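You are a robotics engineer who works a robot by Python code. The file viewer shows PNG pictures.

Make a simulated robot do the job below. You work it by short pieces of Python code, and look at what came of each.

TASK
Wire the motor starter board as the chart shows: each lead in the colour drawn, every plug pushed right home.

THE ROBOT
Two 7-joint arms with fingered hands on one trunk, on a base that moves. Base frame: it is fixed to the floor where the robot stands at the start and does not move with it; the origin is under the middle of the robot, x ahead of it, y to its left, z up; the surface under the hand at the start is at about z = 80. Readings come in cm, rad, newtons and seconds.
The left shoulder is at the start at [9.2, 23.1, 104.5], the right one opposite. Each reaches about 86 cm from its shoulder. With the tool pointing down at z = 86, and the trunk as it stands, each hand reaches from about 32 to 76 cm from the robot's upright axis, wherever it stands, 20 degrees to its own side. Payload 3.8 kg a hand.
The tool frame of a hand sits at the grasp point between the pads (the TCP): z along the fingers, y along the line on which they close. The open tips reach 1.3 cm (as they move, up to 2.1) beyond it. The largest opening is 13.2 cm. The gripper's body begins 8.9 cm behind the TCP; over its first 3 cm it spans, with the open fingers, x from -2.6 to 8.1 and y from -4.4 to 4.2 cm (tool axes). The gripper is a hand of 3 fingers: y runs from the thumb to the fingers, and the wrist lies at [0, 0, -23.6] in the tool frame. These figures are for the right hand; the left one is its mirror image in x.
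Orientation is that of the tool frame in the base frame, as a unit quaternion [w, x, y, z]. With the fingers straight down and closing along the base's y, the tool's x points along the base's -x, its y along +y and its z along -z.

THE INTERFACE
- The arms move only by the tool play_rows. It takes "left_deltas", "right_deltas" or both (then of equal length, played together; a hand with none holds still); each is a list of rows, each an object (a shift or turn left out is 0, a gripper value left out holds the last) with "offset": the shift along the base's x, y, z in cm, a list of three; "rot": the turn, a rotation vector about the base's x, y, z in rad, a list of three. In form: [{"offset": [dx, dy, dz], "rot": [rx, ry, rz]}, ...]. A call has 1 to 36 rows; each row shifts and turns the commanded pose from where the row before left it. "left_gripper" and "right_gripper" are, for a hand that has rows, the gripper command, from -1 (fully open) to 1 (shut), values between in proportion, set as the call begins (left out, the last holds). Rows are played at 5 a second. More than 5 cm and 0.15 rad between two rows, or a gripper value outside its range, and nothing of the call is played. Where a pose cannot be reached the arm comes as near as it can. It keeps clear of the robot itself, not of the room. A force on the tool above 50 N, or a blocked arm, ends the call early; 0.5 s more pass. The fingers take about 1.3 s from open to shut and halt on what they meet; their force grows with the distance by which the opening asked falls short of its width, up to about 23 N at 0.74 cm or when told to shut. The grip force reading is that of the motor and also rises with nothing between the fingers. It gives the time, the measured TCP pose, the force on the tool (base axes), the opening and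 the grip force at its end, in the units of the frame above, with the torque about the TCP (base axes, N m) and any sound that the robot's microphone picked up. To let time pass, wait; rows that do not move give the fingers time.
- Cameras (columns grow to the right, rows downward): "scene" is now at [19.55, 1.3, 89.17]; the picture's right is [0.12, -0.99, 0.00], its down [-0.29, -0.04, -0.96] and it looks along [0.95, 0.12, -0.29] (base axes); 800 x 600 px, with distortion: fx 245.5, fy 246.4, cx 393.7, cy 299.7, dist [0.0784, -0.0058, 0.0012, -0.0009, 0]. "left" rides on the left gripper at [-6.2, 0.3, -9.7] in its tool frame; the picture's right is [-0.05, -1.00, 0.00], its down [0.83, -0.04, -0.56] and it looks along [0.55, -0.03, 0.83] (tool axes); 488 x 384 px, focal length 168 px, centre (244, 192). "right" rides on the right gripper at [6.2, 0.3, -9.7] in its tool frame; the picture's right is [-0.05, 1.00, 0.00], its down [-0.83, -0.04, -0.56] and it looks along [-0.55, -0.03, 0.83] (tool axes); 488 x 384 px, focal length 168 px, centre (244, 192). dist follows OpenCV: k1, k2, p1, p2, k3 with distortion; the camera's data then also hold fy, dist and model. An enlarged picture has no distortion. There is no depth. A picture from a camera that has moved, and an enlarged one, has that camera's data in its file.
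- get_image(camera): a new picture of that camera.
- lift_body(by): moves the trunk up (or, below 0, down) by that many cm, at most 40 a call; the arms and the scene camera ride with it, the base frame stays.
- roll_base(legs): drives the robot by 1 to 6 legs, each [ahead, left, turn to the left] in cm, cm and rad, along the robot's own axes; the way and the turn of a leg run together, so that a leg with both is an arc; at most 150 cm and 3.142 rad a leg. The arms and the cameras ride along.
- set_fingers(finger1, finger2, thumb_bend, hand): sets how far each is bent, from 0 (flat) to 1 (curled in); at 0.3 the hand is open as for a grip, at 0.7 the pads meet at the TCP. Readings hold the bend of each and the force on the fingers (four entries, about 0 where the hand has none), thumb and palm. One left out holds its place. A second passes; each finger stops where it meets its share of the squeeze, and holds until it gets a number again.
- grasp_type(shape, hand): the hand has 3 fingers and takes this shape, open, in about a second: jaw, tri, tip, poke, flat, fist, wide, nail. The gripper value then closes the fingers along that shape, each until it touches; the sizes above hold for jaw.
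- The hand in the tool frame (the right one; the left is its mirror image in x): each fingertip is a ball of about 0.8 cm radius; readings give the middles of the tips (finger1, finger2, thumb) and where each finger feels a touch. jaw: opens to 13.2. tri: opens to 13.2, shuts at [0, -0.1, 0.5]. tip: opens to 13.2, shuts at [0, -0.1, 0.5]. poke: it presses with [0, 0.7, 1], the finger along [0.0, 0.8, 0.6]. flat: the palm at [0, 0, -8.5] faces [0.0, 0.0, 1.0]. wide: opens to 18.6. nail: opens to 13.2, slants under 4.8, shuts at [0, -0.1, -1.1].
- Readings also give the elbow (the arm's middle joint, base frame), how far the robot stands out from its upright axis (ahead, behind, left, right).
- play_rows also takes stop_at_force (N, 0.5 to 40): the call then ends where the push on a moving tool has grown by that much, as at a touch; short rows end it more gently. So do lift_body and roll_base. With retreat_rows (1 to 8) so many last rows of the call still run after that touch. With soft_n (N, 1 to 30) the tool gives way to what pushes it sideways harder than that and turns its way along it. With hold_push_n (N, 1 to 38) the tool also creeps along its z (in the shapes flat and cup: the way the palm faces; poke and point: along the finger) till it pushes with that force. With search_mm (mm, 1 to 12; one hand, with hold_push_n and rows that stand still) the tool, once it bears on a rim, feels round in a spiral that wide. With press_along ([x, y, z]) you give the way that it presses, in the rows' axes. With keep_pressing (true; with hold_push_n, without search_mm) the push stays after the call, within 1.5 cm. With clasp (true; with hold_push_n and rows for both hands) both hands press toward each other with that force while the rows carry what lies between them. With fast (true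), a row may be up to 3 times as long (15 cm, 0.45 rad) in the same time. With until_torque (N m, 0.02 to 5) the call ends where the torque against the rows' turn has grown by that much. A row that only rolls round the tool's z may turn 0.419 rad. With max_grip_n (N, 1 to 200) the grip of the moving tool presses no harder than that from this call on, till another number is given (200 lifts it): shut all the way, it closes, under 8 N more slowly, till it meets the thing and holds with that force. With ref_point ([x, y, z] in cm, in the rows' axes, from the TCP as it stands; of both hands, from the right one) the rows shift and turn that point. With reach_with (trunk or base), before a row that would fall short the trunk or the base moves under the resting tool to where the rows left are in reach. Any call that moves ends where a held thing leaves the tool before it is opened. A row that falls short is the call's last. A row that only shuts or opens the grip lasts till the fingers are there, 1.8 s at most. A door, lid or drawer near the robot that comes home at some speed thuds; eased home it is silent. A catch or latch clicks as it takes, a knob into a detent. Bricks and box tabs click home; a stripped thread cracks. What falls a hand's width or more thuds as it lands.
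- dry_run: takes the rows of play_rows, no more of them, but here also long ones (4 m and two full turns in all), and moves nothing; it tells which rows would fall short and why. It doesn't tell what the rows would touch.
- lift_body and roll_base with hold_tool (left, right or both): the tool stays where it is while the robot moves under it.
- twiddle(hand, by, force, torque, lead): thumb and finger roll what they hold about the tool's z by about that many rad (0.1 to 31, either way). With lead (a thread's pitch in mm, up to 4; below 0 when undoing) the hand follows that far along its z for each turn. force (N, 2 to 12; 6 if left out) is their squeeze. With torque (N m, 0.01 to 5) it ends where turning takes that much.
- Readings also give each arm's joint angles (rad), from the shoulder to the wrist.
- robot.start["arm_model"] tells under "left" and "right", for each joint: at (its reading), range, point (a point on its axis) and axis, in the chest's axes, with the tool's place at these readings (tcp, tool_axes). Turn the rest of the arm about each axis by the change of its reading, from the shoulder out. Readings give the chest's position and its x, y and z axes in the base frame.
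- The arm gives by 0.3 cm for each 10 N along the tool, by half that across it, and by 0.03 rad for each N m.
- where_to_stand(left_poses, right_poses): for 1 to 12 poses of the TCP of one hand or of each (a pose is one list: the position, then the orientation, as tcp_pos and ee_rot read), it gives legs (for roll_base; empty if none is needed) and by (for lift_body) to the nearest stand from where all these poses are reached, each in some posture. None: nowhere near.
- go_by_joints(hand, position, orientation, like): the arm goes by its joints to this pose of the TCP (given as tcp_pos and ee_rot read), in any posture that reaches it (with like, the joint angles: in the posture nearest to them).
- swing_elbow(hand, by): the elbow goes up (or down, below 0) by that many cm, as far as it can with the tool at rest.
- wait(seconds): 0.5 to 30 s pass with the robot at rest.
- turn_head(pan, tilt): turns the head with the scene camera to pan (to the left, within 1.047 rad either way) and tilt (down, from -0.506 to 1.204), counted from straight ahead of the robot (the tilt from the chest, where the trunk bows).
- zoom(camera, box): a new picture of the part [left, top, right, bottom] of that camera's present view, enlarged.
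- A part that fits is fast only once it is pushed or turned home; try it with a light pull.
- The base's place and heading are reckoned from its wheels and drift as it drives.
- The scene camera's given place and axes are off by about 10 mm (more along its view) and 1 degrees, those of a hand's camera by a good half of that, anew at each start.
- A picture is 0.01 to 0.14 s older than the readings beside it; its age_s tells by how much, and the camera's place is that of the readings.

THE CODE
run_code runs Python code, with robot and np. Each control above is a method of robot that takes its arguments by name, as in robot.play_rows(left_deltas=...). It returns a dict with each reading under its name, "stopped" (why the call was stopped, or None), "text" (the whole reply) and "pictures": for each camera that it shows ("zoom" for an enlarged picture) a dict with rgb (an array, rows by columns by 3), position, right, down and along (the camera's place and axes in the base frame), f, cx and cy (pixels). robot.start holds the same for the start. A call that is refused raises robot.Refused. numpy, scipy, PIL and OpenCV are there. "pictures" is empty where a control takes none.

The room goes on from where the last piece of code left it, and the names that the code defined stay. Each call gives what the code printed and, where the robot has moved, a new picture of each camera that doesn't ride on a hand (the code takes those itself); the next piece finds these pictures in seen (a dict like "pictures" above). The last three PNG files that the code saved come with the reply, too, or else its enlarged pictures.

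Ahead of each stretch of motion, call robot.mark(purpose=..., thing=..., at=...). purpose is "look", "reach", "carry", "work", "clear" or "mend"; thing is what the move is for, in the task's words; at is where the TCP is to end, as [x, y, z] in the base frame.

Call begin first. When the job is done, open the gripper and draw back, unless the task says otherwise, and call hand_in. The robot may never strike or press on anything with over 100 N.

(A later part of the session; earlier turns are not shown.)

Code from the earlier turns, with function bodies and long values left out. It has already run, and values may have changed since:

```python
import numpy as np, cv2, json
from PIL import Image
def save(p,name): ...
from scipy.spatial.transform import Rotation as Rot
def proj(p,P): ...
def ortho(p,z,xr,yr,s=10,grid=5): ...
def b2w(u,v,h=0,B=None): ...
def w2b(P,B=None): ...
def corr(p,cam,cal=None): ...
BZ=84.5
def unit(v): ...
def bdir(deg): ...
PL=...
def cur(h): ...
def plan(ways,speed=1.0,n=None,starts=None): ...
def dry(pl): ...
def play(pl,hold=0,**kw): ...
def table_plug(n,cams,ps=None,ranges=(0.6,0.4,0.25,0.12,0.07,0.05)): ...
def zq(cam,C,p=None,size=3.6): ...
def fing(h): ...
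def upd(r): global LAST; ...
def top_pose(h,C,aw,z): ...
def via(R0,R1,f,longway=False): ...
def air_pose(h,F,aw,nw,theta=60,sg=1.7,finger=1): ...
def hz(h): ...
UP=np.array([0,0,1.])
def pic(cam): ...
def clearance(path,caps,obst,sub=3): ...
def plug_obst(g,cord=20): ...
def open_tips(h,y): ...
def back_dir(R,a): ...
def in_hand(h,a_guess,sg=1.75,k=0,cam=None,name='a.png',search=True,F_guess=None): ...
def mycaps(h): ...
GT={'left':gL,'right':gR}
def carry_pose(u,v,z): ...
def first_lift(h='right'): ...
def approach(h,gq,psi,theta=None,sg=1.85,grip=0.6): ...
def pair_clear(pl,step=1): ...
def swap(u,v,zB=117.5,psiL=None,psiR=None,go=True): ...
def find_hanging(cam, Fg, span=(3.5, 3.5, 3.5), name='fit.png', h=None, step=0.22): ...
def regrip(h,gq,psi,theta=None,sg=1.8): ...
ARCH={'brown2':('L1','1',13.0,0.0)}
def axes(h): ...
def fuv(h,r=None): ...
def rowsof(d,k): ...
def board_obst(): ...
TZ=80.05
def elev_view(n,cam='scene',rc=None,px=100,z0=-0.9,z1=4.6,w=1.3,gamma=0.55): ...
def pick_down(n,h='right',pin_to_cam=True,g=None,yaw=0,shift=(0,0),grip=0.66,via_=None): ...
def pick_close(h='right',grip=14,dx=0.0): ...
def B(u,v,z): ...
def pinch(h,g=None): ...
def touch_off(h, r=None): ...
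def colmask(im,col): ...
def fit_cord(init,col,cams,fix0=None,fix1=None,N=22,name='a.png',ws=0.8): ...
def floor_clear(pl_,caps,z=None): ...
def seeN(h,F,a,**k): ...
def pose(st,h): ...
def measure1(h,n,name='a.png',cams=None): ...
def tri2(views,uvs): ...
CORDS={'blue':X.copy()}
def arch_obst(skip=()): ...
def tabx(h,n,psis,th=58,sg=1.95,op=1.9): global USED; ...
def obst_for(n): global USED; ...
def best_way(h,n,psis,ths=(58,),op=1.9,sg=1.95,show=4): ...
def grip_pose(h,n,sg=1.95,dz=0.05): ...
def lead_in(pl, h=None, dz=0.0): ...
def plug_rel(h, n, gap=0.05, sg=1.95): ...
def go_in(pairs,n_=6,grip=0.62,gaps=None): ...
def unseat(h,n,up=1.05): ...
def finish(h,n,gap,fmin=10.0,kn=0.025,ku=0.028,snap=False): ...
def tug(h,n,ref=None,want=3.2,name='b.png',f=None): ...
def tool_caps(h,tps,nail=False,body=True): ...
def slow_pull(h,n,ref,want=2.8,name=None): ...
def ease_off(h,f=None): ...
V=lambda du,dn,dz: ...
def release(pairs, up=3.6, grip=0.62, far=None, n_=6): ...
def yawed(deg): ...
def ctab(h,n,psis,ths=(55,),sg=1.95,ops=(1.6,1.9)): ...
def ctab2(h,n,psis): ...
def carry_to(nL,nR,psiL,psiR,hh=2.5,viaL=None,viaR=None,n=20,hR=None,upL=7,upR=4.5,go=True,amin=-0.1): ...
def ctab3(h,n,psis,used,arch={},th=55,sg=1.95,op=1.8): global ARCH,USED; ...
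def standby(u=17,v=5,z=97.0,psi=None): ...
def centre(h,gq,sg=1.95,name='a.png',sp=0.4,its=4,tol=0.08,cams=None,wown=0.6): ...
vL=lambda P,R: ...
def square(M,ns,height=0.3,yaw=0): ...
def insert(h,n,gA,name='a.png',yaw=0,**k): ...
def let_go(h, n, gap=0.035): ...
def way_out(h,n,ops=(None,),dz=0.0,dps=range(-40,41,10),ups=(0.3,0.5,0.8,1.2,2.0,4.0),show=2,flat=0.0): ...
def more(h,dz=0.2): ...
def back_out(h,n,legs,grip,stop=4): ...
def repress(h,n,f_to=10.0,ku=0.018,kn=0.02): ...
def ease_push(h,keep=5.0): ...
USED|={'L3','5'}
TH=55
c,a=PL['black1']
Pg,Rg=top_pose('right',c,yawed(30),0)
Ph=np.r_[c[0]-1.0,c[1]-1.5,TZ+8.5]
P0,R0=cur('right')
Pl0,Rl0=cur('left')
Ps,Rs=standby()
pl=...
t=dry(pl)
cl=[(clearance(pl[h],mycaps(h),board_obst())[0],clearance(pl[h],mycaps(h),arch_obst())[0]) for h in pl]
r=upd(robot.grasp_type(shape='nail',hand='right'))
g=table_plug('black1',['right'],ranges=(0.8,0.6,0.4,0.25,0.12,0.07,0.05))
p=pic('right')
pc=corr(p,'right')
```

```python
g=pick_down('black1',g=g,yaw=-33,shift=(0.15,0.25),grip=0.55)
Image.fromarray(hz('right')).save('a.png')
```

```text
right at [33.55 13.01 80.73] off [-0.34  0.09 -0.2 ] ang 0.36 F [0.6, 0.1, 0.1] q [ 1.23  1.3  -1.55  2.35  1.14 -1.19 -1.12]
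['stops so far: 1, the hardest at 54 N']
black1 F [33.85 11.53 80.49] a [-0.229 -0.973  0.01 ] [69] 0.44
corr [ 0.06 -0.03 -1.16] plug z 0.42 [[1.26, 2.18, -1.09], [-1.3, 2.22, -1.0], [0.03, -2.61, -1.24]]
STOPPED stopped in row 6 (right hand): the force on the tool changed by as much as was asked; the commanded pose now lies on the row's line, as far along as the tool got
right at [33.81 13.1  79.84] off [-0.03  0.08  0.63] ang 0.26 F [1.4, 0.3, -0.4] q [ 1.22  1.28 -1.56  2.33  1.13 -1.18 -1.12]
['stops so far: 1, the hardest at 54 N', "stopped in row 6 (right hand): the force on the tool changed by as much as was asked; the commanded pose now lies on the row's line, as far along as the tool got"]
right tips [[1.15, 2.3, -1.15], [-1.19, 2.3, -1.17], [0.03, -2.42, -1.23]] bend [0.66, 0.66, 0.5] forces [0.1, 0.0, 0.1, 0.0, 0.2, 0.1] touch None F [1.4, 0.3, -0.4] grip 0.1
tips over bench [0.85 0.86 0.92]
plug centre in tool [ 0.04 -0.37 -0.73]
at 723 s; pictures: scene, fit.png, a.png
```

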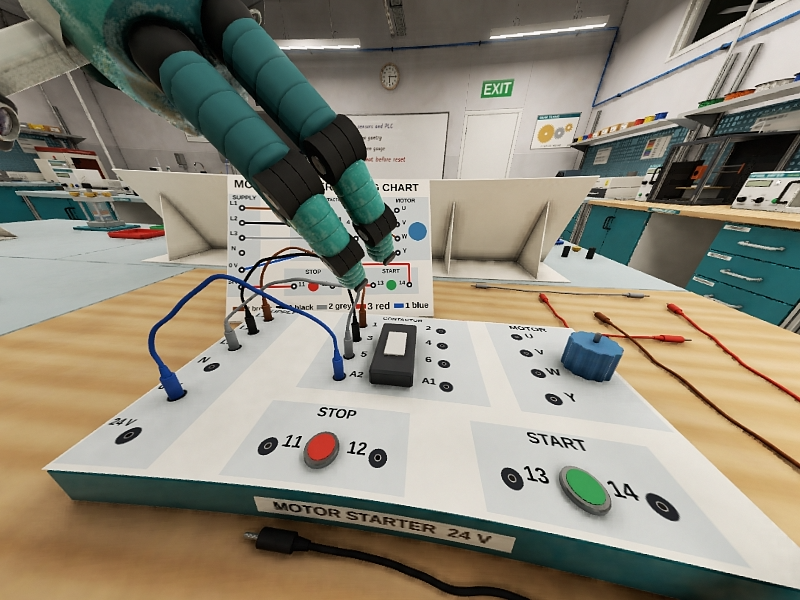

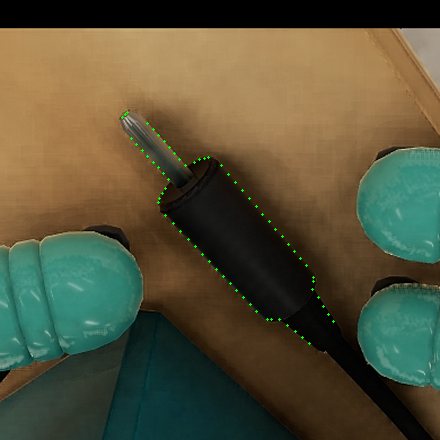

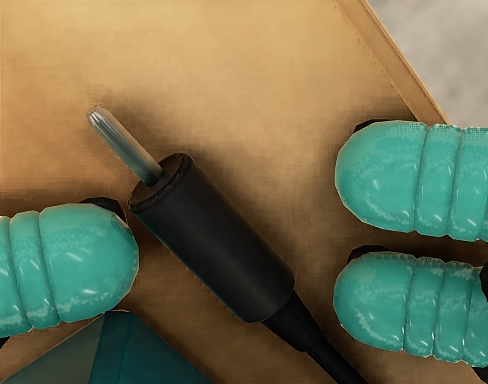

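```python
pick_close(dx=0.0)
T=LAST.get('right_touch'); print(T)
```

```text
None 0.81
right tips [[1.12, 0.66, -1.21], [-1.18, 1.22, -1.18], [-0.01, -1.41, -1.28]] bend [0.75, 0.73, 0.56] forces [6.2, 4.7, 0.1, 0.1, 10.6, 0.1] touch [[0.98, 0.04, -1.12], [-1.02, 0.68, -1.12], [0.21, -0.8, -1.24]] F [-0.08, -0.07, 1.79] grip 12.2
[[0.98, 0.04, -1.12], [-1.02, 0.68, -1.12], [0.21, -0.8, -1.24]]
at 725 s; pictures: scene, a.png
```

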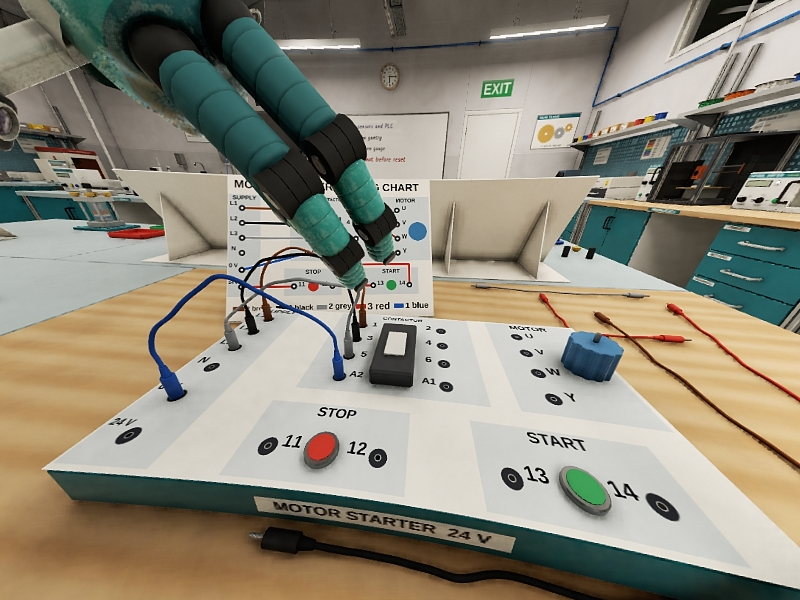

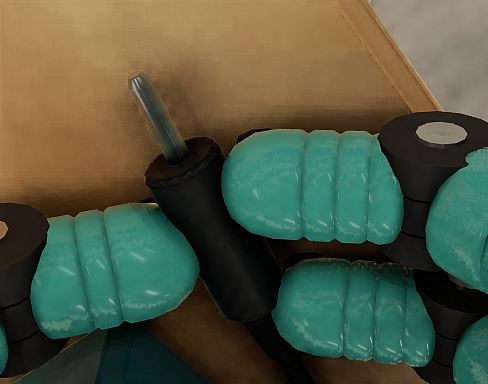

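```python
P1,R1=carry_pose(12.5,-0.5,126)
robot.mark(purpose='carry',thing='black lead: lift it off the bench',at=[float(x) for x in P1])
ok=first_lift(); print(ok); Image.fromarray(hz('right')).save('b.png')
P0,R0=cur('right')
pl=plan({'right':[(B(-5,-6.5,91),via(R0,R1,0.1)),(B(1,-7,102),via(R0,R1,0.4)),(B(7,-7,113),via(R0,R1,0.75)),(B(10.5,-5.5,122),via(R0,R1,0.95)),(B(12,-2.5,126),R1),(P1,R1)]},n=28)
t=dry(pl); print(t,pair_clear({'right':pl['right'],'left':(np.array([cur('left')[0]]*29),Rot.from_matrix([cur('left')[1]]*29))}))
if ok and 'every row' in t:
    r=play(pl); fing('right'); r=upd(robot.wait(seconds=2))
    gq=find_hanging('scene',B(17,5,97),span=(4,3,5))
```

```text
None
right tips [[1.15, 0.6, -1.08], [-1.18, 1.38, -1.05], [-0.04, -1.45, -1.21]] bend [0.75, 0.72, 0.56] forces [5.2, 3.7, 0.0, 0.0, 8.2, 0.1] touch [[1.03, 0.05, -0.98], [-0.97, 0.69, -1.01], [0.19, -0.73, -1.11]] F [-0.6, -0.2, 0.0] grip 10.0
touch offsets [0.1, 0.04, 0.1]
True
right hand would fall short: row 7, 8, 9, 10, 12 (row 7: joint 4, 6 at its end (1 is at the shoulder); short by 0.4 cm and 0.0 rad; another posture of the arm reaches the last pose; with reach_with the robot looks for a place from which the rows are in reach) (14.07, 17)
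at 726 s; pictures: scene, b.png
```

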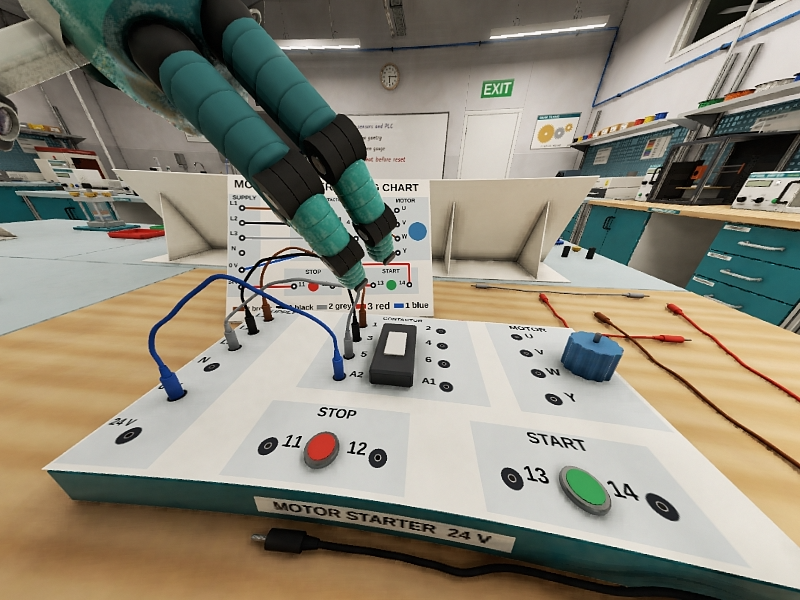

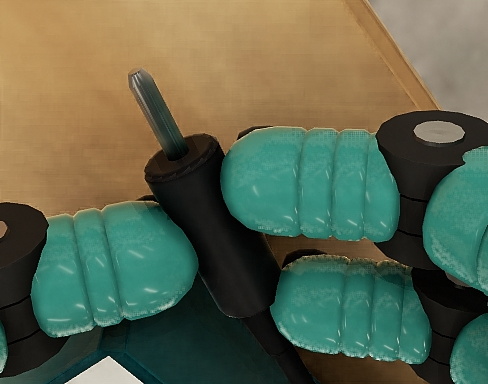

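```python
for dv,fs in ((2,(0.3,0.7,0.95)),(4,(0.3,0.7,0.95)),(6,(0.35,0.8,1.0)),(8,(0.35,0.8,1.0))):
    pl=plan({'right':[(B(-4.5,-6+dv*0.4,91),via(R0,R1,fs[0])),(B(2,-7+dv,102),via(R0,R1,fs[1])),(B(8,-7+dv,113),via(R0,R1,fs[2])),(B(11,-5+dv*0.8,122),R1),(P1,R1)]},n=27)
    t=dry(pl); print(dv,t[:90])
    if 'every row' in t: break
assert 'every row' in t
r=play(pl,right_gripper=1.0,max_grip_n=15); fing('right'); r=upd(robot.wait(seconds=2))
gq=find_hanging('scene',B(17,5,97),span=(4,3,5))
```

```text
2 right hand would fall short: row 12 (row 12: joint 4, 6 at its end (1 is at the shoulder);
4 every row is in reach
right at [ 42.05  30.69 125.83] off [-0.37 -0.04 -0.17] ang 0.41 F [-0.3, 0.0, 0.1] q [ 2.02  1.28 -0.96  2.08  2.14 -1.28 -0.94]
['stops so far: 1, the hardest at 54 N']
right tips [[1.15, 0.6, -1.08], [-1.22, 1.22, -1.09], [-0.04, -1.45, -1.21]] bend [0.75, 0.72, 0.56] forces [5.0, 3.3, 0.1, 0.0, 7.9, 0.0] touch [[1.09, 0.13, -1.05], [-1.07, 0.69, -1.03], [0.21, -0.86, -1.03]] F [-0.3, 0.0, 0.1] grip 10.0
scene finds F [44.72 36.64 97.29] board [18.7  0.6 12.8] a [-0.081  0.001 -0.997] [71] 0.3 score 73 True
at 735 s; pictures: scene, fit.png
```

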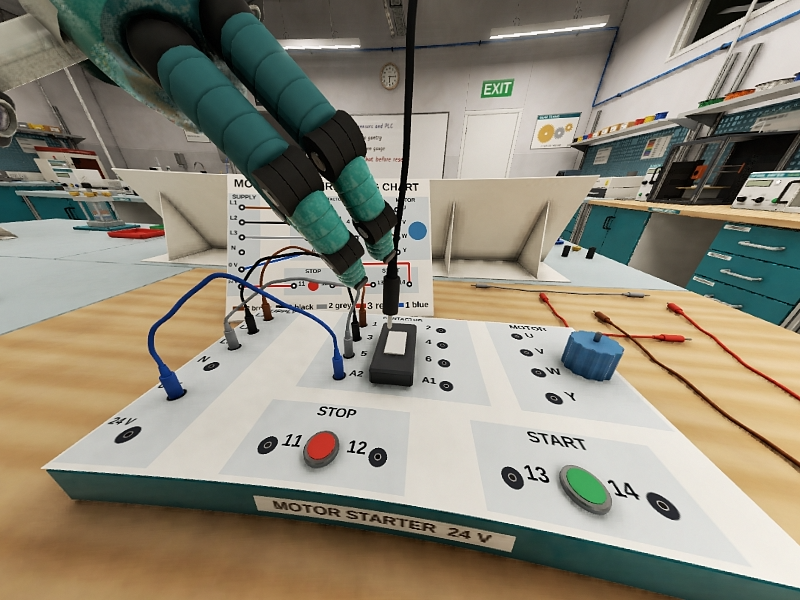

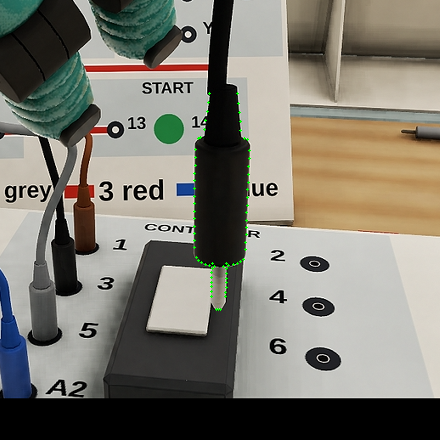

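```python
g=seeN('left',gq['F'],gq['a'],sp=0.6,name='b.png',cams=('left','scene'))
for psi in (85,95,105,115):
    Pg,Rg=air_pose('left',g['F'],g['a'],bdir(psi),theta=TH,sg=1.95); d=back_dir(Rg,g['a'])
    for k in (0,3.5):
        pl=plan({'left':([(Pg+d*k,Rg)] if k else [])+[(Pg,Rg)]},speed=0.55)
        print(psi,k,dry(pl)[:70],clearance(pl['left'],tool_caps('left',open_tips('left',2.15)),plug_obst(g,12)),clearance(pl['left'],mycaps('left'),arch_obst())[0])
```

```text
left ['left', 'scene'] F [45.72 35.4  97.25] a [-0.025 -0.042 -0.999] [69, 73] 0.69 score 66 vs own view -0.4
  own lateral shift [ 0.   -0.01 -0.02] 0.68
85 0 every row is in reach (0.04, {'row': np.float64(2.0), 'cap': 5, 'ob': 2}) 7.29
85 3.5 every row is in reach (0.71, {'row': np.float64(3.3), 'cap': 5, 'ob': 0}) 7.12
95 0 every row is in reach (0.25, {'row': np.float64(2.0), 'cap': 5, 'ob': 2}) 7.29
95 3.5 every row is in reach (0.71, {'row': np.float64(5.0), 'cap': 5, 'ob': 0}) 7.09
105 0 every row is in reach (0.46, {'row': np.float64(3.7), 'cap': 5, 'ob': 2}) 6.92
105 3.5 every row is in reach (0.72, {'row': np.float64(7.0), 'cap': 5, 'ob': 0}) 6.47
115 0 every row is in reach (0.67, {'row': np.float64(5.3), 'cap': 5, 'ob': 2}) 6.08
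115 3.5 every row is in reach (0.73, {'row': np.float64(9.3), 'cap': 5, 'ob': 0}) 5.12
at 737 s; pictures: scene, b.png
```

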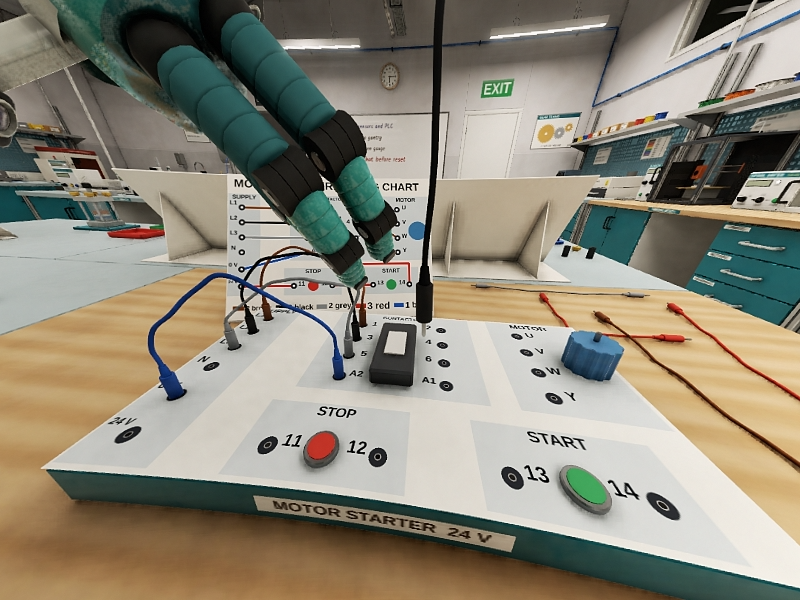

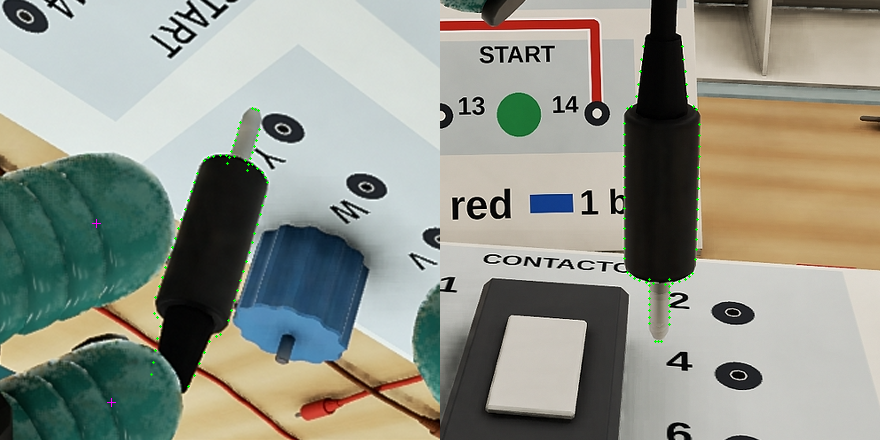

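```python
r=upd(robot.wait(seconds=3))
for k in range(2):
    gq=find_hanging('scene',np.array([45.6,35.5,97.25]),span=(2.5,2,2.5))
g=seeN('left',gq['F'],gq['a'],sp=0.5,name='b.png',cams=('left','scene')); fing('right')
```

```text
scene finds F [45.94 35.49 97.17] board [17.8  2.  12.7] a [-0.034 -0.033 -0.999] [72] 0.27 score 70 True
scene finds F [45.94 35.49 97.17] board [17.8  2.  12.7] a [-0.034 -0.033 -0.999] [71] 0.26 score 71 True
left ['left', 'scene'] F [45.75 35.53 97.24] a [-0.023 -0.035 -0.999] [69, 73] 0.66 score 69 vs own view -0.35
  own lateral shift [ 0.   -0.01 -0.02] 0.6
right tips [[1.15, 0.6, -1.08], [-1.22, 1.22, -1.09], [-0.04, -1.45, -1.21]] bend [0.75, 0.73, 0.56] forces [5.1, 3.5, 0.1, 0.0, 8.0, 0.0] touch [[0.95, 0.04, -0.96], [-0.98, 0.69, -0.94], [0.24, -0.88, -0.97]] F [-0.16, -0.1, -0.48] grip 10.9
at 740 s; pictures: scene, fit.png, b.png
```

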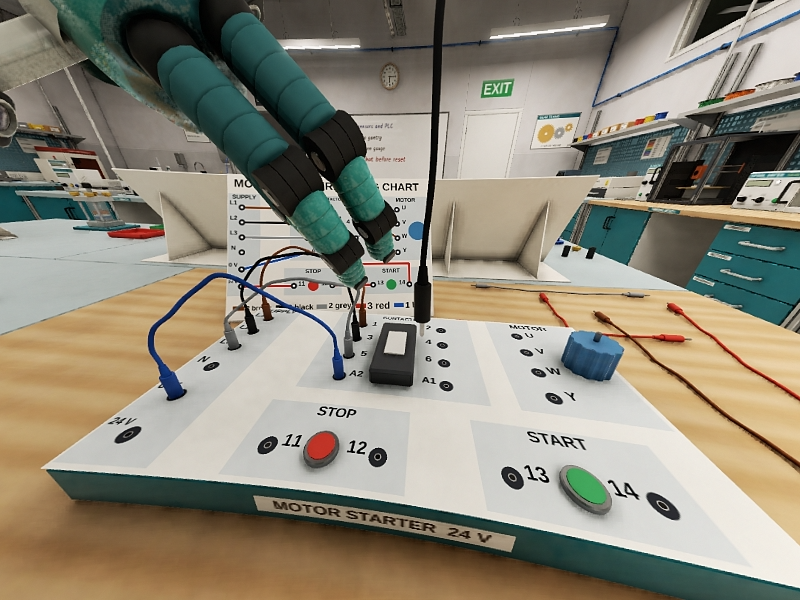

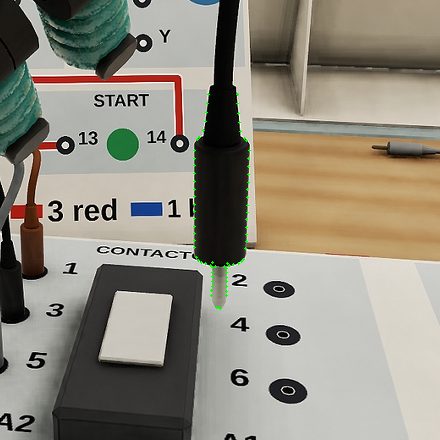

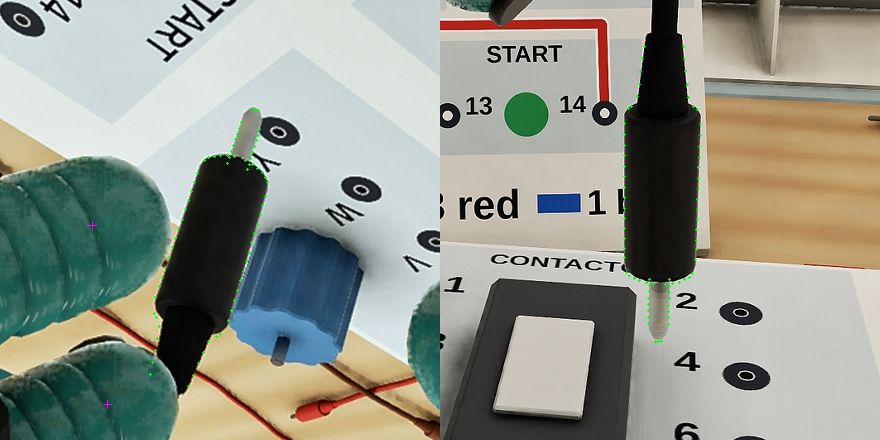

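```python
def catch(h,gq,psi,sg=1.95,far=True,**k):
    if far: approach(h,gq,psi,sg=sg)
    else: regrip(h,gq,psi,sg=sg)
    g,ok=centre(h,gq,sg=sg,**k); print('centred',ok)
    if ok:
        r=pinch(h); o=touch_off(h); print('off',round(o,2)); gh=in_hand(h,g['a'],sg=sg,name='b.png'); GT[h]=gh['t']; ok=abs(o)<0.25
    return g,ok
g,ok=catch('left',g,90,wown=0.4)
```

```text
((0.15, {'row': np.float64(2.0), 'cap': 5, 'ob': 2}), (14.89, {'row': np.float64(4.0), 'cap': 19, 'ob': 5}), (11.67, {'row': np.float64(2.7), 'cap': 11, 'ob': 44}))
left at [46.17 35.31 99.72] off [ 0.06  0.   -0.03] ang 0.38 F [-0.37, 0.17, 0.16] q [ 1.33  1.03 -1.02  2.22 -1.62  1.02  2.05]
['stops so far: 1, the hardest at 54 N']
left ['left', 'scene'] F [45.84 35.56 97.28] a [-0.026 -0.022 -0.999] [71, 34] 0.7 score 71 vs own view -0.22
  own lateral shift [ 0.01 -0.05  0.02] 0.62
off (a,n,u) [-0.04 -0.09 -0.06] across -0.12 angle 0.5
left ['left', 'scene'] F [45.9  35.58 97.25] a [-0.026 -0.032 -0.999] [59, 37] 0.39 score 72 vs own view -0.15
  own lateral shift [ 0.02 -0.08  0.09] 0.53
off (a,n,u) [ 0.05  0.01 -0.04] across -0.01 angle 0.3
centred True
left tips [[-1.25, 0.89, 0.1], [1.21, 2.12, 0.52], [-0.02, -0.96, 0.53]] bend [0.71, 0.62, 0.7] forces [17.0, 0.0, 0.0, 0.0, 17.1, 0.1] touch [[-0.83, 0.45, 0.16], None, [-0.39, -0.54, 0.45]] F [-0.31, -0.15, -0.18] grip 16.6
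off -0.01
left in hand: F [45.79 35.42 97.35] a [-0.069 -0.009 -0.998] tool [-1.7  -0.31  1.92] [-0.564 -0.195  0.802] [61] 0.22 s -1.94 off [-0.07 -0.05 -0.06] a.u -0.01 theta 53
at 744 s; pictures: scene, a.png, b.png
```

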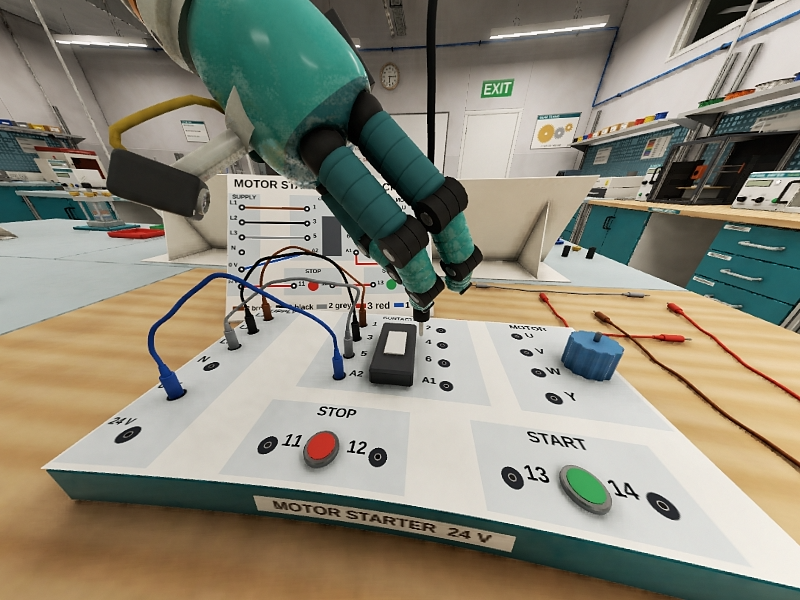

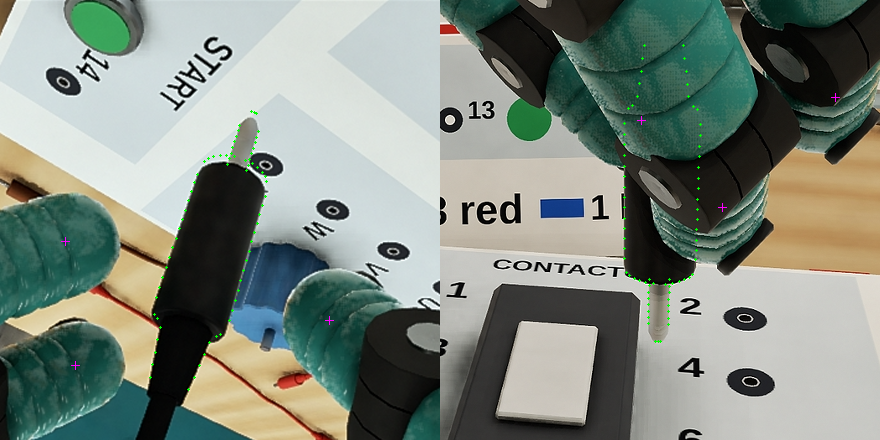

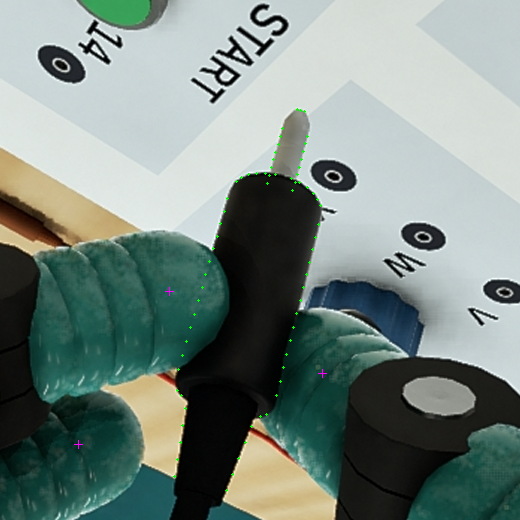

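```python
Arel=swap(14,9,psiL=88,psiR=-85)
r=upd(robot.grasp_type(shape='jaw',hand='right')); r=upd(robot.wait(seconds=2)); fing('left'); print(touch_off('left'))
gA=find_hanging('right',Arel-[0,0,6.0],span=(3.5,3.5,3.5),name='b.png')
gA=seeN('right',gA['F'],gA['a'],sp=0.3,name='c.png',cams=('right','scene')); print(w2b(gA['F']))
```

```text
(9.63, 22) [27. 26. 25. 23. 22. 21. 20. 19. 18. 17. 17. 16. 16. 16. 16. 16. 17. 17.
 18. 19. 20. 21. 21.] every row is in reach (11.62, {'row': np.float64(22.0), 'cap': 11, 'ob': 10})
left at [ 52.11  30.09 120.01] off [-0.15 -0.02 -0.05] ang 0.27 F [0.8, -0.2, 1.0] q [ 1.76  0.84 -0.87  1.65 -1.19  1.39  1.66]
right at [49.79 25.23 98.27] off [ 0.12 -0.05  0.11] ang 0.54 F [0.1, 0.2, 0.6] q [ 1.44  1.25 -1.24  2.11  1.69 -0.86 -1.34]
['stops so far: 1, the hardest at 54 N']
right tips [[1.15, 0.6, -1.08], [-1.22, 1.22, -1.09], [-0.04, -1.45, -1.21]] bend [0.75, 0.73, 0.57] forces [4.7, 3.3, 0.0, 0.0, 7.0, 0.1] touch [[1.01, 0.02, -0.93], [-0.94, 0.67, -1.02], [0.24, -0.92, -1.02]] F [0.1, 0.2, 0.6] grip 10.6
left tips [[-1.16, 1.07, 0.17], [1.21, 2.12, 0.52], [0.06, -0.85, 0.42]] bend [0.7, 0.62, 0.7] forces [17.5, 0.0, 0.0, 0.1, 17.6, 0.0] touch [[-0.9, 0.7, 0.16], None, [-0.22, -0.3, 0.38]] F [0.8, -0.2, 1.0] grip 17.7
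left tips [[-1.16, 1.07, 0.17], [1.21, 2.12, 0.52], [0.06, -0.85, 0.42]] bend [0.7, 0.62, 0.7] forces [17.5, 0.1, 0.0, 0.0, 17.6, 0.0] touch [[-0.9, 0.71, 0.15], None, [-0.28, -0.37, 0.48]] F [-0.04, 0.12, -0.44] grip 16.8
-0.02375624224702968
right finds F [48.26 25.22 97.3 ] board [ 8.2  6.3 12.8] a [ 0.128  0.142 -0.982] [54] 1.07 score 56 False
right ['right'] F [49.22 25.81 96.71] a [ 0.163  0.057 -0.985] [60] 1.0 score 55 vs own view 0.0
[ 8.98138831  7.1232038  12.21449225]
at 755 s; pictures: scene, b.png, c.png
```

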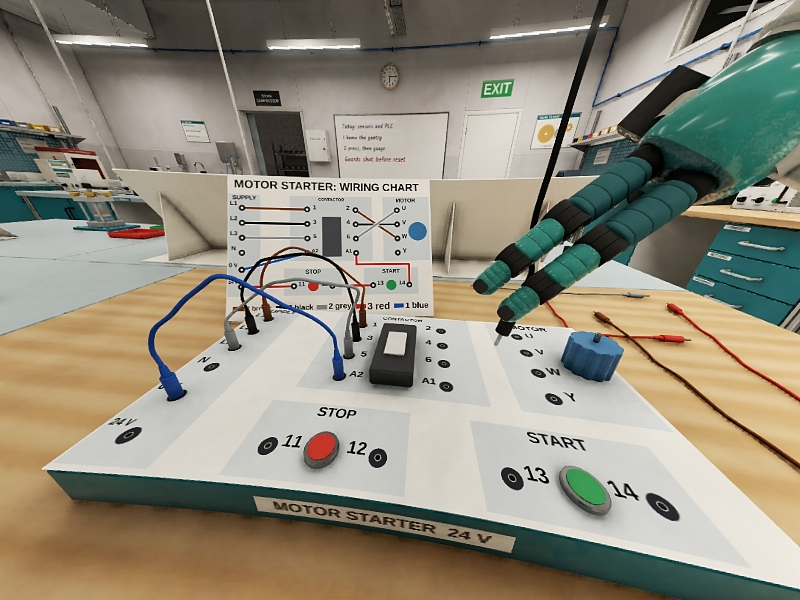

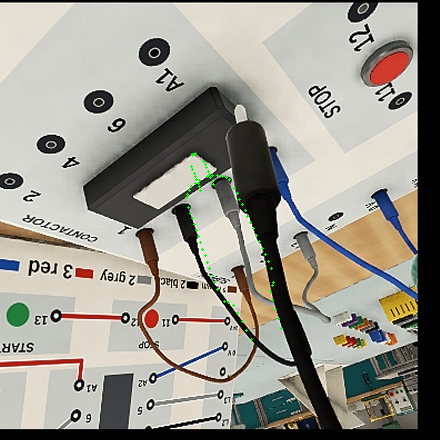

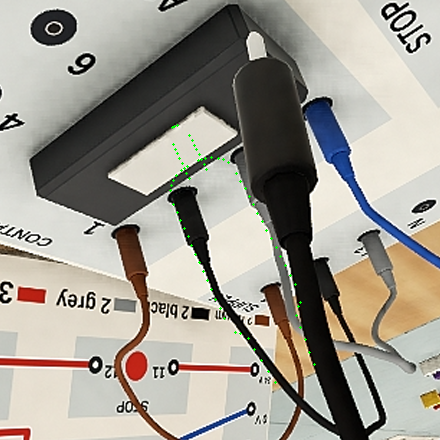

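```python
Cq=B(10,7,95.5); ZZ=[zq(c,Cq,size=6) for c in ('scene','right','left')]
for Z,nm in zip(ZZ,'abc'): save(Z,nm+'.png')
```

```text
at 760 s; pictures: a.png, b.png, c.png
```

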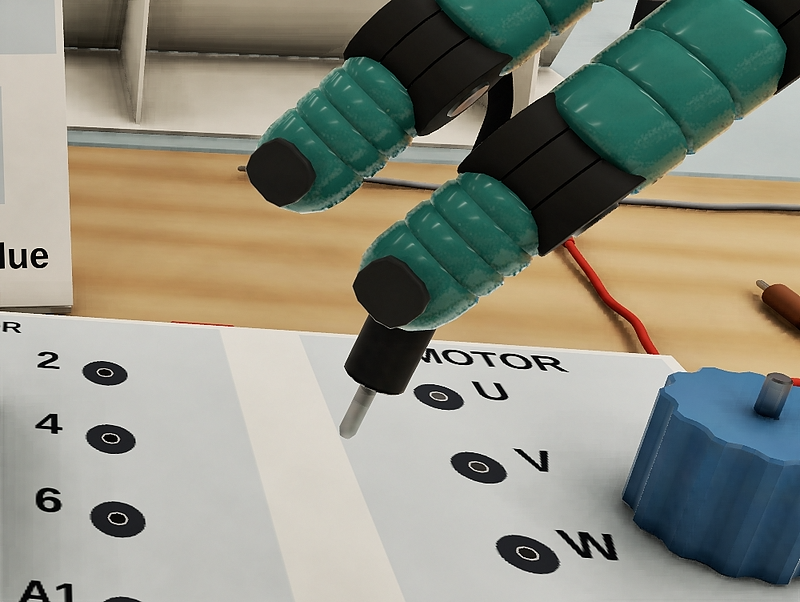

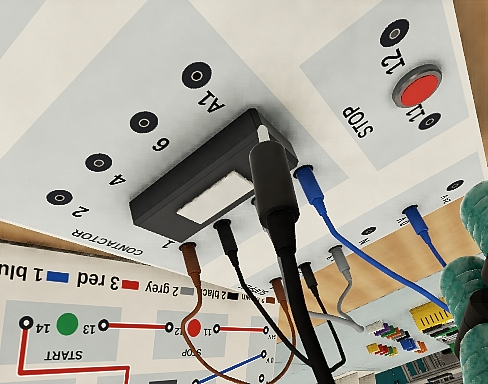

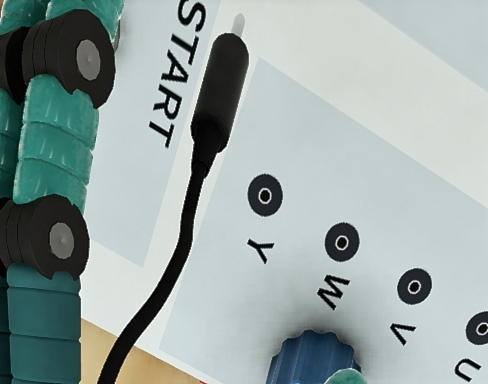

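```python
T=tri2(ZZ,[(346,436),(261,126),(240,14)]); Q=tri2(ZZ[1:],[(286,252),(200,172)]); a0=unit(T-Q); print(w2b(T),w2b(Q),np.linalg.norm(T-Q),a0)
gA=seeN('right',T-a0*1.37,a0,sp=0.2,name='c.png',cams=('right','scene')); print(w2b(gA['F']))
```

```text
[11.08318384  5.90679812  8.3490045 ] [ 9.75867224  6.27211397 13.62808617] 5.454950965122378 [-0.01895296  0.25116122 -0.96775969]
right ['right', 'scene'] F [48.62 27.76 94.09] a [-0.016  0.245 -0.969] [68, 45] 0.4 score 56 vs own view 0.0
  own lateral shift [ 0.01 -0.    0.02] 0.47
[10.78091395  6.16218142  9.61821971]
at 763 s; pictures: c.png
```

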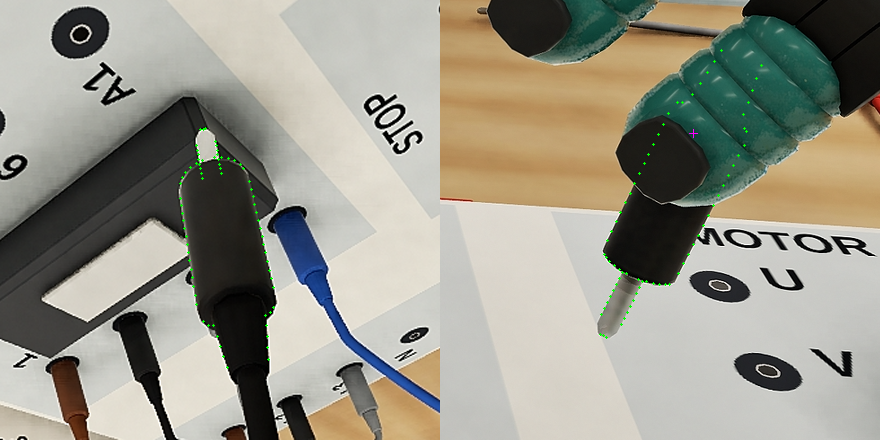

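```python
TH=55
g,ok=catch('right',gA,-88,sg=2.0,far=False); fing('left')
```

```text
((1.17, {'row': np.float64(0.0), 'cap': 0, 'ob': 2}), (9.39, {'row': np.float64(0.0), 'cap': 19, 'ob': 5}), (7.15, {'row': np.float64(6.0), 'cap': 11, 'ob': 3}))
right at [48.87 27.43 96.62] off [-0.2   0.14 -0.02] ang 0.4 F [0.21, -0.2, 0.11] q [ 1.23  1.25 -1.16  2.07  1.91 -0.68 -1.62]
['stops so far: 1, the hardest at 54 N']
right ['right'] F [48.61 27.88 93.95] a [-0.03   0.232 -0.972] [71] 0.21 score 72 vs own view 0.0
off (a,n,u) [0.05 0.02 0.01] across 0.03 angle 0.8
centred True
right tips [[1.24, 0.84, 0.13], [-1.19, 2.07, 0.49], [-0.08, -0.98, 0.44]] bend [0.71, 0.62, 0.7] forces [16.9, 0.0, 0.1, 0.1, 17.4, 0.1] touch [[0.93, 0.52, 0.2], None, [0.32, -0.51, 0.36]] F [-0.14, -0.13, -0.26] grip 17.0
off -0.04
right in hand: F [48.56 27.82 93.99] a [-0.056  0.238 -0.97 ] tool [ 1.79 -0.41  1.87] [ 0.557 -0.209  0.804] [61] 0.31 s -2.02 off [-0.05 -0.03  0.03] a.u 0.05 theta 54
left tips [[-1.22, 1.21, 0.15], [1.21, 2.12, 0.52], [0.06, -0.85, 0.42]] bend [0.69, 0.62, 0.7] forces [17.4, 0.1, 0.0, 0.0, 17.4, 0.0] touch [[-0.93, 0.67, 0.29], None, [-0.28, -0.29, 0.35]] F [0.04, 0.05, -0.4] grip 17.7
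at 773 s; pictures: scene, a.png, b.png
```

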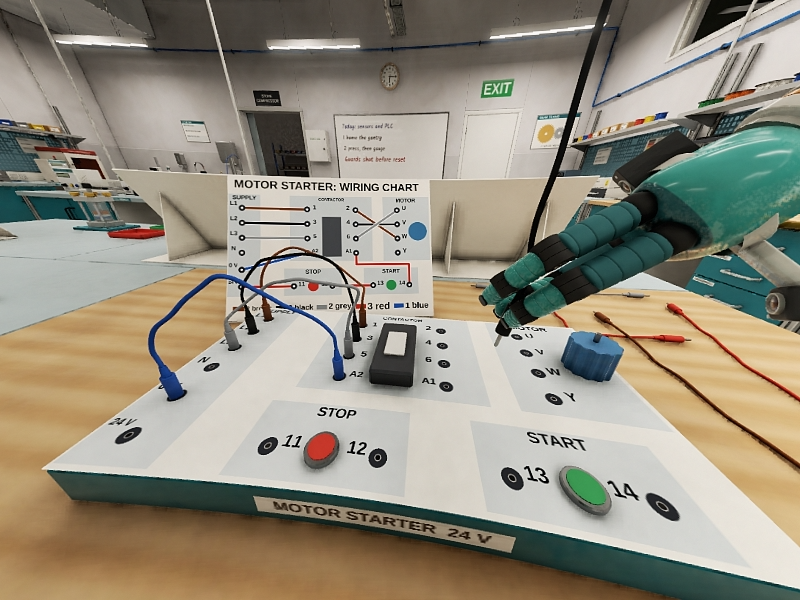

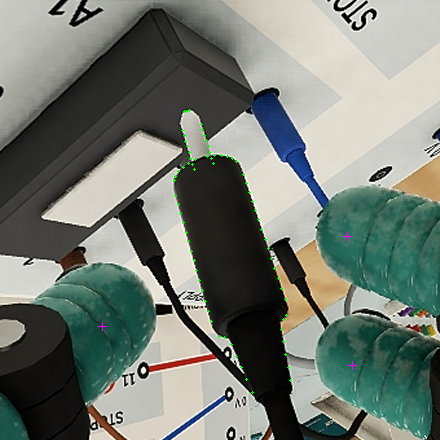

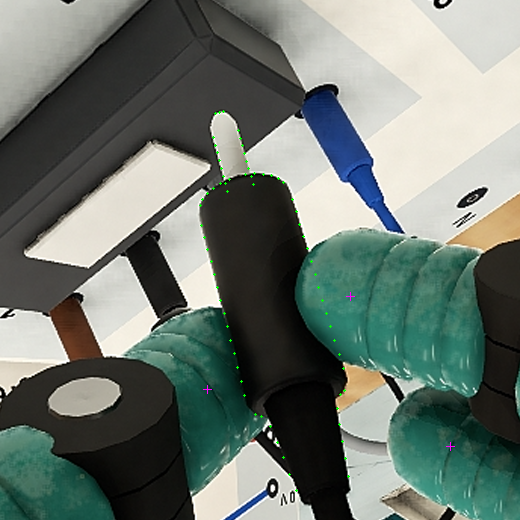

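```python
ARCH.pop('grey1',None)
CORDS['grey1']=np.array([b2w(*p_) for p_ in [(27.5,13,4),(27.2,13,6),(26,12.8,8.3),(25.4,12.6,9.8),(26.3,12.5,10.6),(30,12.5,11),(35,12.5,11.3),(40,12.6,9.5),(43.3,13,5.5),(44,13,4)]])
def draw_cords(cam,C,size,name):
    Z=zq(cam,C,size=size); im=np.asarray(Z['rgb']).astype(np.uint8).copy()
    for A,B_,r_ in arch_obst():
        u=proj(Z,np.array([A,B_])); cv2.line(im,tuple(int(x) for x in u[0]),tuple(int(x) for x in u[1]),(0,255,0),1)
    Image.fromarray(im).save(name)
draw_cords('scene',B(34,13,92),14,'a.png'); draw_cords('right',B(30,13,92),12,'b.png')
ctab2('left','4',range(70,111,8)); ctab2('right','V',range(-110,-79,8))
```

```text
70 ik 0.0 0.93  1.04 c11 @(18.4,13.7) cord -0.82 c17
  78 ik 0.0 1.01  1.15 c17 @(27.5,13.0) cord -1.99 c17
  86 ik 0.0 1.05  1.12 c17 @(27.5,13.0) cord -0.73 c17
  94 ik 0.0 0.97  0.89 c17 @(27.5,17.0) cord  0.15 c17
 102 ik 0.0 0.87  0.74 c17 @(27.5,17.0) cord -0.06 c17
 110 ik 0.0 0.77  1.30 c17 @(27.5,21.0) cord  0.71 c17
-110 ik 0.0 0.35  0.63 c2  @(-1.4,15.1) cord 20.02 c5
-102 ik 0.0 0.50  0.93 c2  @(-1.4,15.1) cord 19.80 c5
 -94 ik 0.0 0.66  1.28 c2  @(-1.4,15.1) cord 19.62 c5
 -86 ik 0.0 0.83  1.66 c2  @(-1.4,15.1) cord 19.48 c6
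at 773 s; pictures: a.png, b.png
```

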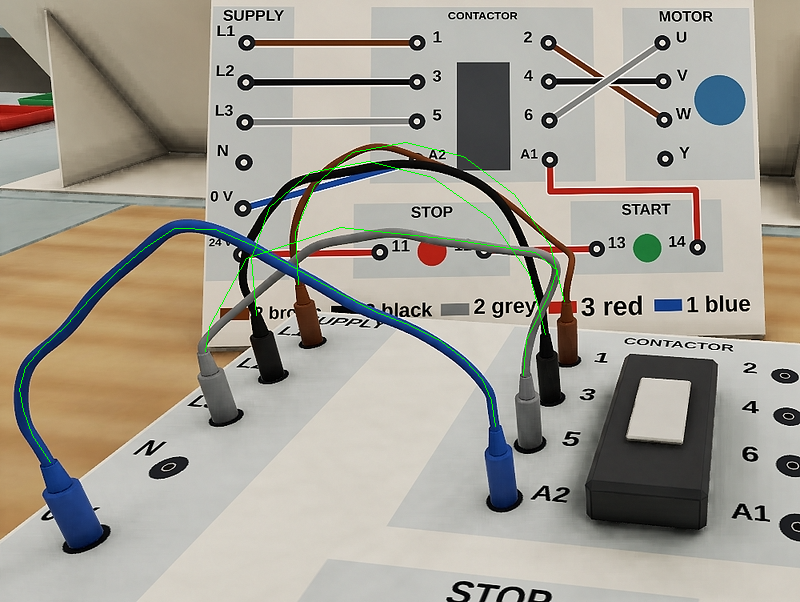

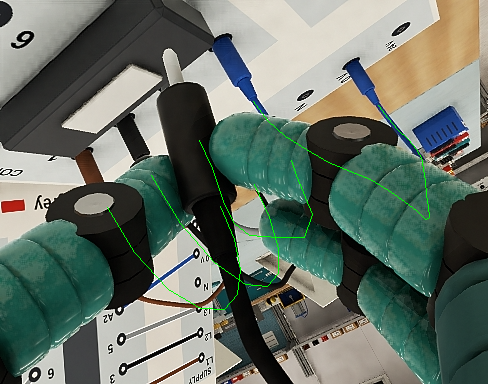

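```python
P,R=cur('right'); Cc=P+R@np.array([6.5,0,-11]); Z=zq('left',Cc,size=7); im=np.asarray(Z['rgb']).astype(np.uint8).copy()
al=unit([-0.55,-0.03,0.83]); dn=unit([-0.83,-0.04,-0.56]); rt=np.cross(dn,al); o=np.array([6.2,0.3,-9.7])
for s in (0,1,2,3,4):
    q=proj(Z,np.array([P+R@(o-al*s+dn*a*1.4+rt*b*1.4) for a,b in ((1,1),(1,-1),(-1,-1),(-1,1))])); cv2.polylines(im,[q.astype(np.int32)],True,(0,255,0) if s else (255,0,255),1)
Image.fromarray(np.hstack([np.asarray(Z['rgb']).astype(np.uint8),im])).save('a.png')
ctab2('left','4',range(40,70,6)); ctab2('left','4',range(112,137,6))
```

```text
40 ik 0.0 0.47  0.49 c11 @(18.4,13.7) cord  1.87 c15
  46 ik 0.0 0.58  0.55 c11 @(18.4,13.7) cord  1.59 c15
  52 ik 0.0 0.70  0.63 c11 @(18.4,13.7) cord  1.51 c15
  58 ik 0.0 0.83  0.74 c11 @(18.4,13.7) cord  1.29 c16
  64 ik 0.0 0.88  0.88 c11 @(18.4,13.7) cord  0.37 c17
 112 ik 0.0 0.74  1.16 c17 @(27.5,21.0) cord  0.55 c17
 118 ik 0.0 0.67  1.05 c17 @(27.5,21.0) cord  0.48 c17
 124 ik 0.0 0.58  1.08 c1  @(18.4,13.7) cord  0.98 c17
 130 ik 0.0 0.49  0.97 c1  @(18.4,13.7) cord  1.85 c17
 136 ik 0.2 0.15  0.89 c1  @(18.4,13.7) cord  2.90 c17
at 773 s; pictures: a.png
```

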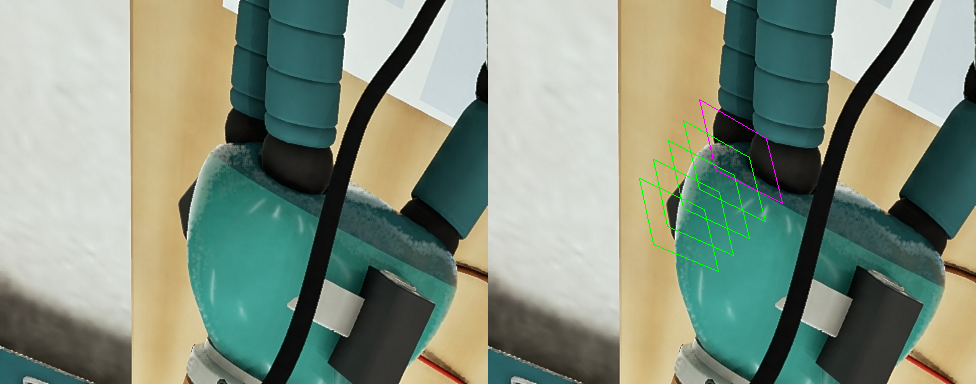

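```python
r=carry_to('4','V',56,-87,upL=10,upR=4.5,n=18)
gA=measure1('right','V')
```

```text
(5.04, 18) [24. 24. 22. 21. 20. 18. 17. 16. 15. 14. 14. 13. 13. 13. 12. 12. 12. 12.
 11.] every row is in reach {'left': ((2.79, {'row': np.float64(18.0), 'cap': 11, 'ob': 48}), (1.98, {'row': np.float64(18.0), 'cap': 17, 'ob': 39})), 'right': ((2.73, {'row': np.float64(18.0), 'cap': 1, 'ob': 3}), (14.08, {'row': np.float64(0.0), 'cap': 5, 'ob': 39}))}
left at [60.44 29.28 89.43] off [ 0.14  0.06 -0.13] ang 0.35 F [0.14, -0.4, -0.05] q [ 1.34  0.74 -1.24  1.73 -2.    0.87  2.24]
right at [57.96 18.2  89.59] off [-0.13 -0.12  0.  ] ang 0.22 F [-0.3, 0.15, 0.09] q [ 1.24  1.06 -1.17  1.52  1.97 -1.   -2.19]
['stops so far: 1, the hardest at 54 N']
left tips [[-1.22, 1.21, 0.15], [1.21, 2.12, 0.52], [-0.01, -0.67, 0.33]] bend [0.69, 0.62, 0.7] forces [17.4, 0.0, 0.0, 0.0, 17.3, 0.0] touch [[-0.89, 0.81, 0.31], None, [-0.27, -0.21, 0.45]] F [0.14, -0.4, -0.05] grip 17.5
right tips [[1.22, 0.93, 0.16], [-1.19, 2.07, 0.49], [-0.03, -0.83, 0.31]] bend [0.7, 0.62, 0.7] forces [16.8, 0.0, 0.1, 0.0, 17.1, 0.0] touch [[1.04, 0.59, 0.11], None, [0.41, -0.48, 0.32]] F [-0.3, 0.15, 0.09] grip 16.9
-0.26020786077917096 0.23896546102837268
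right V tip-hole [-0.01  0.04  1.2 ] tilt 2.4 [0.025 0.034] ['scene', 'right', 'left'] [(31, 0.002), (29, 0.007), (9, 0.003)] True tool [ 1.79 -0.39  1.81] [ 0.522 -0.214  0.826]
at 777 s; pictures: scene, a.png
```

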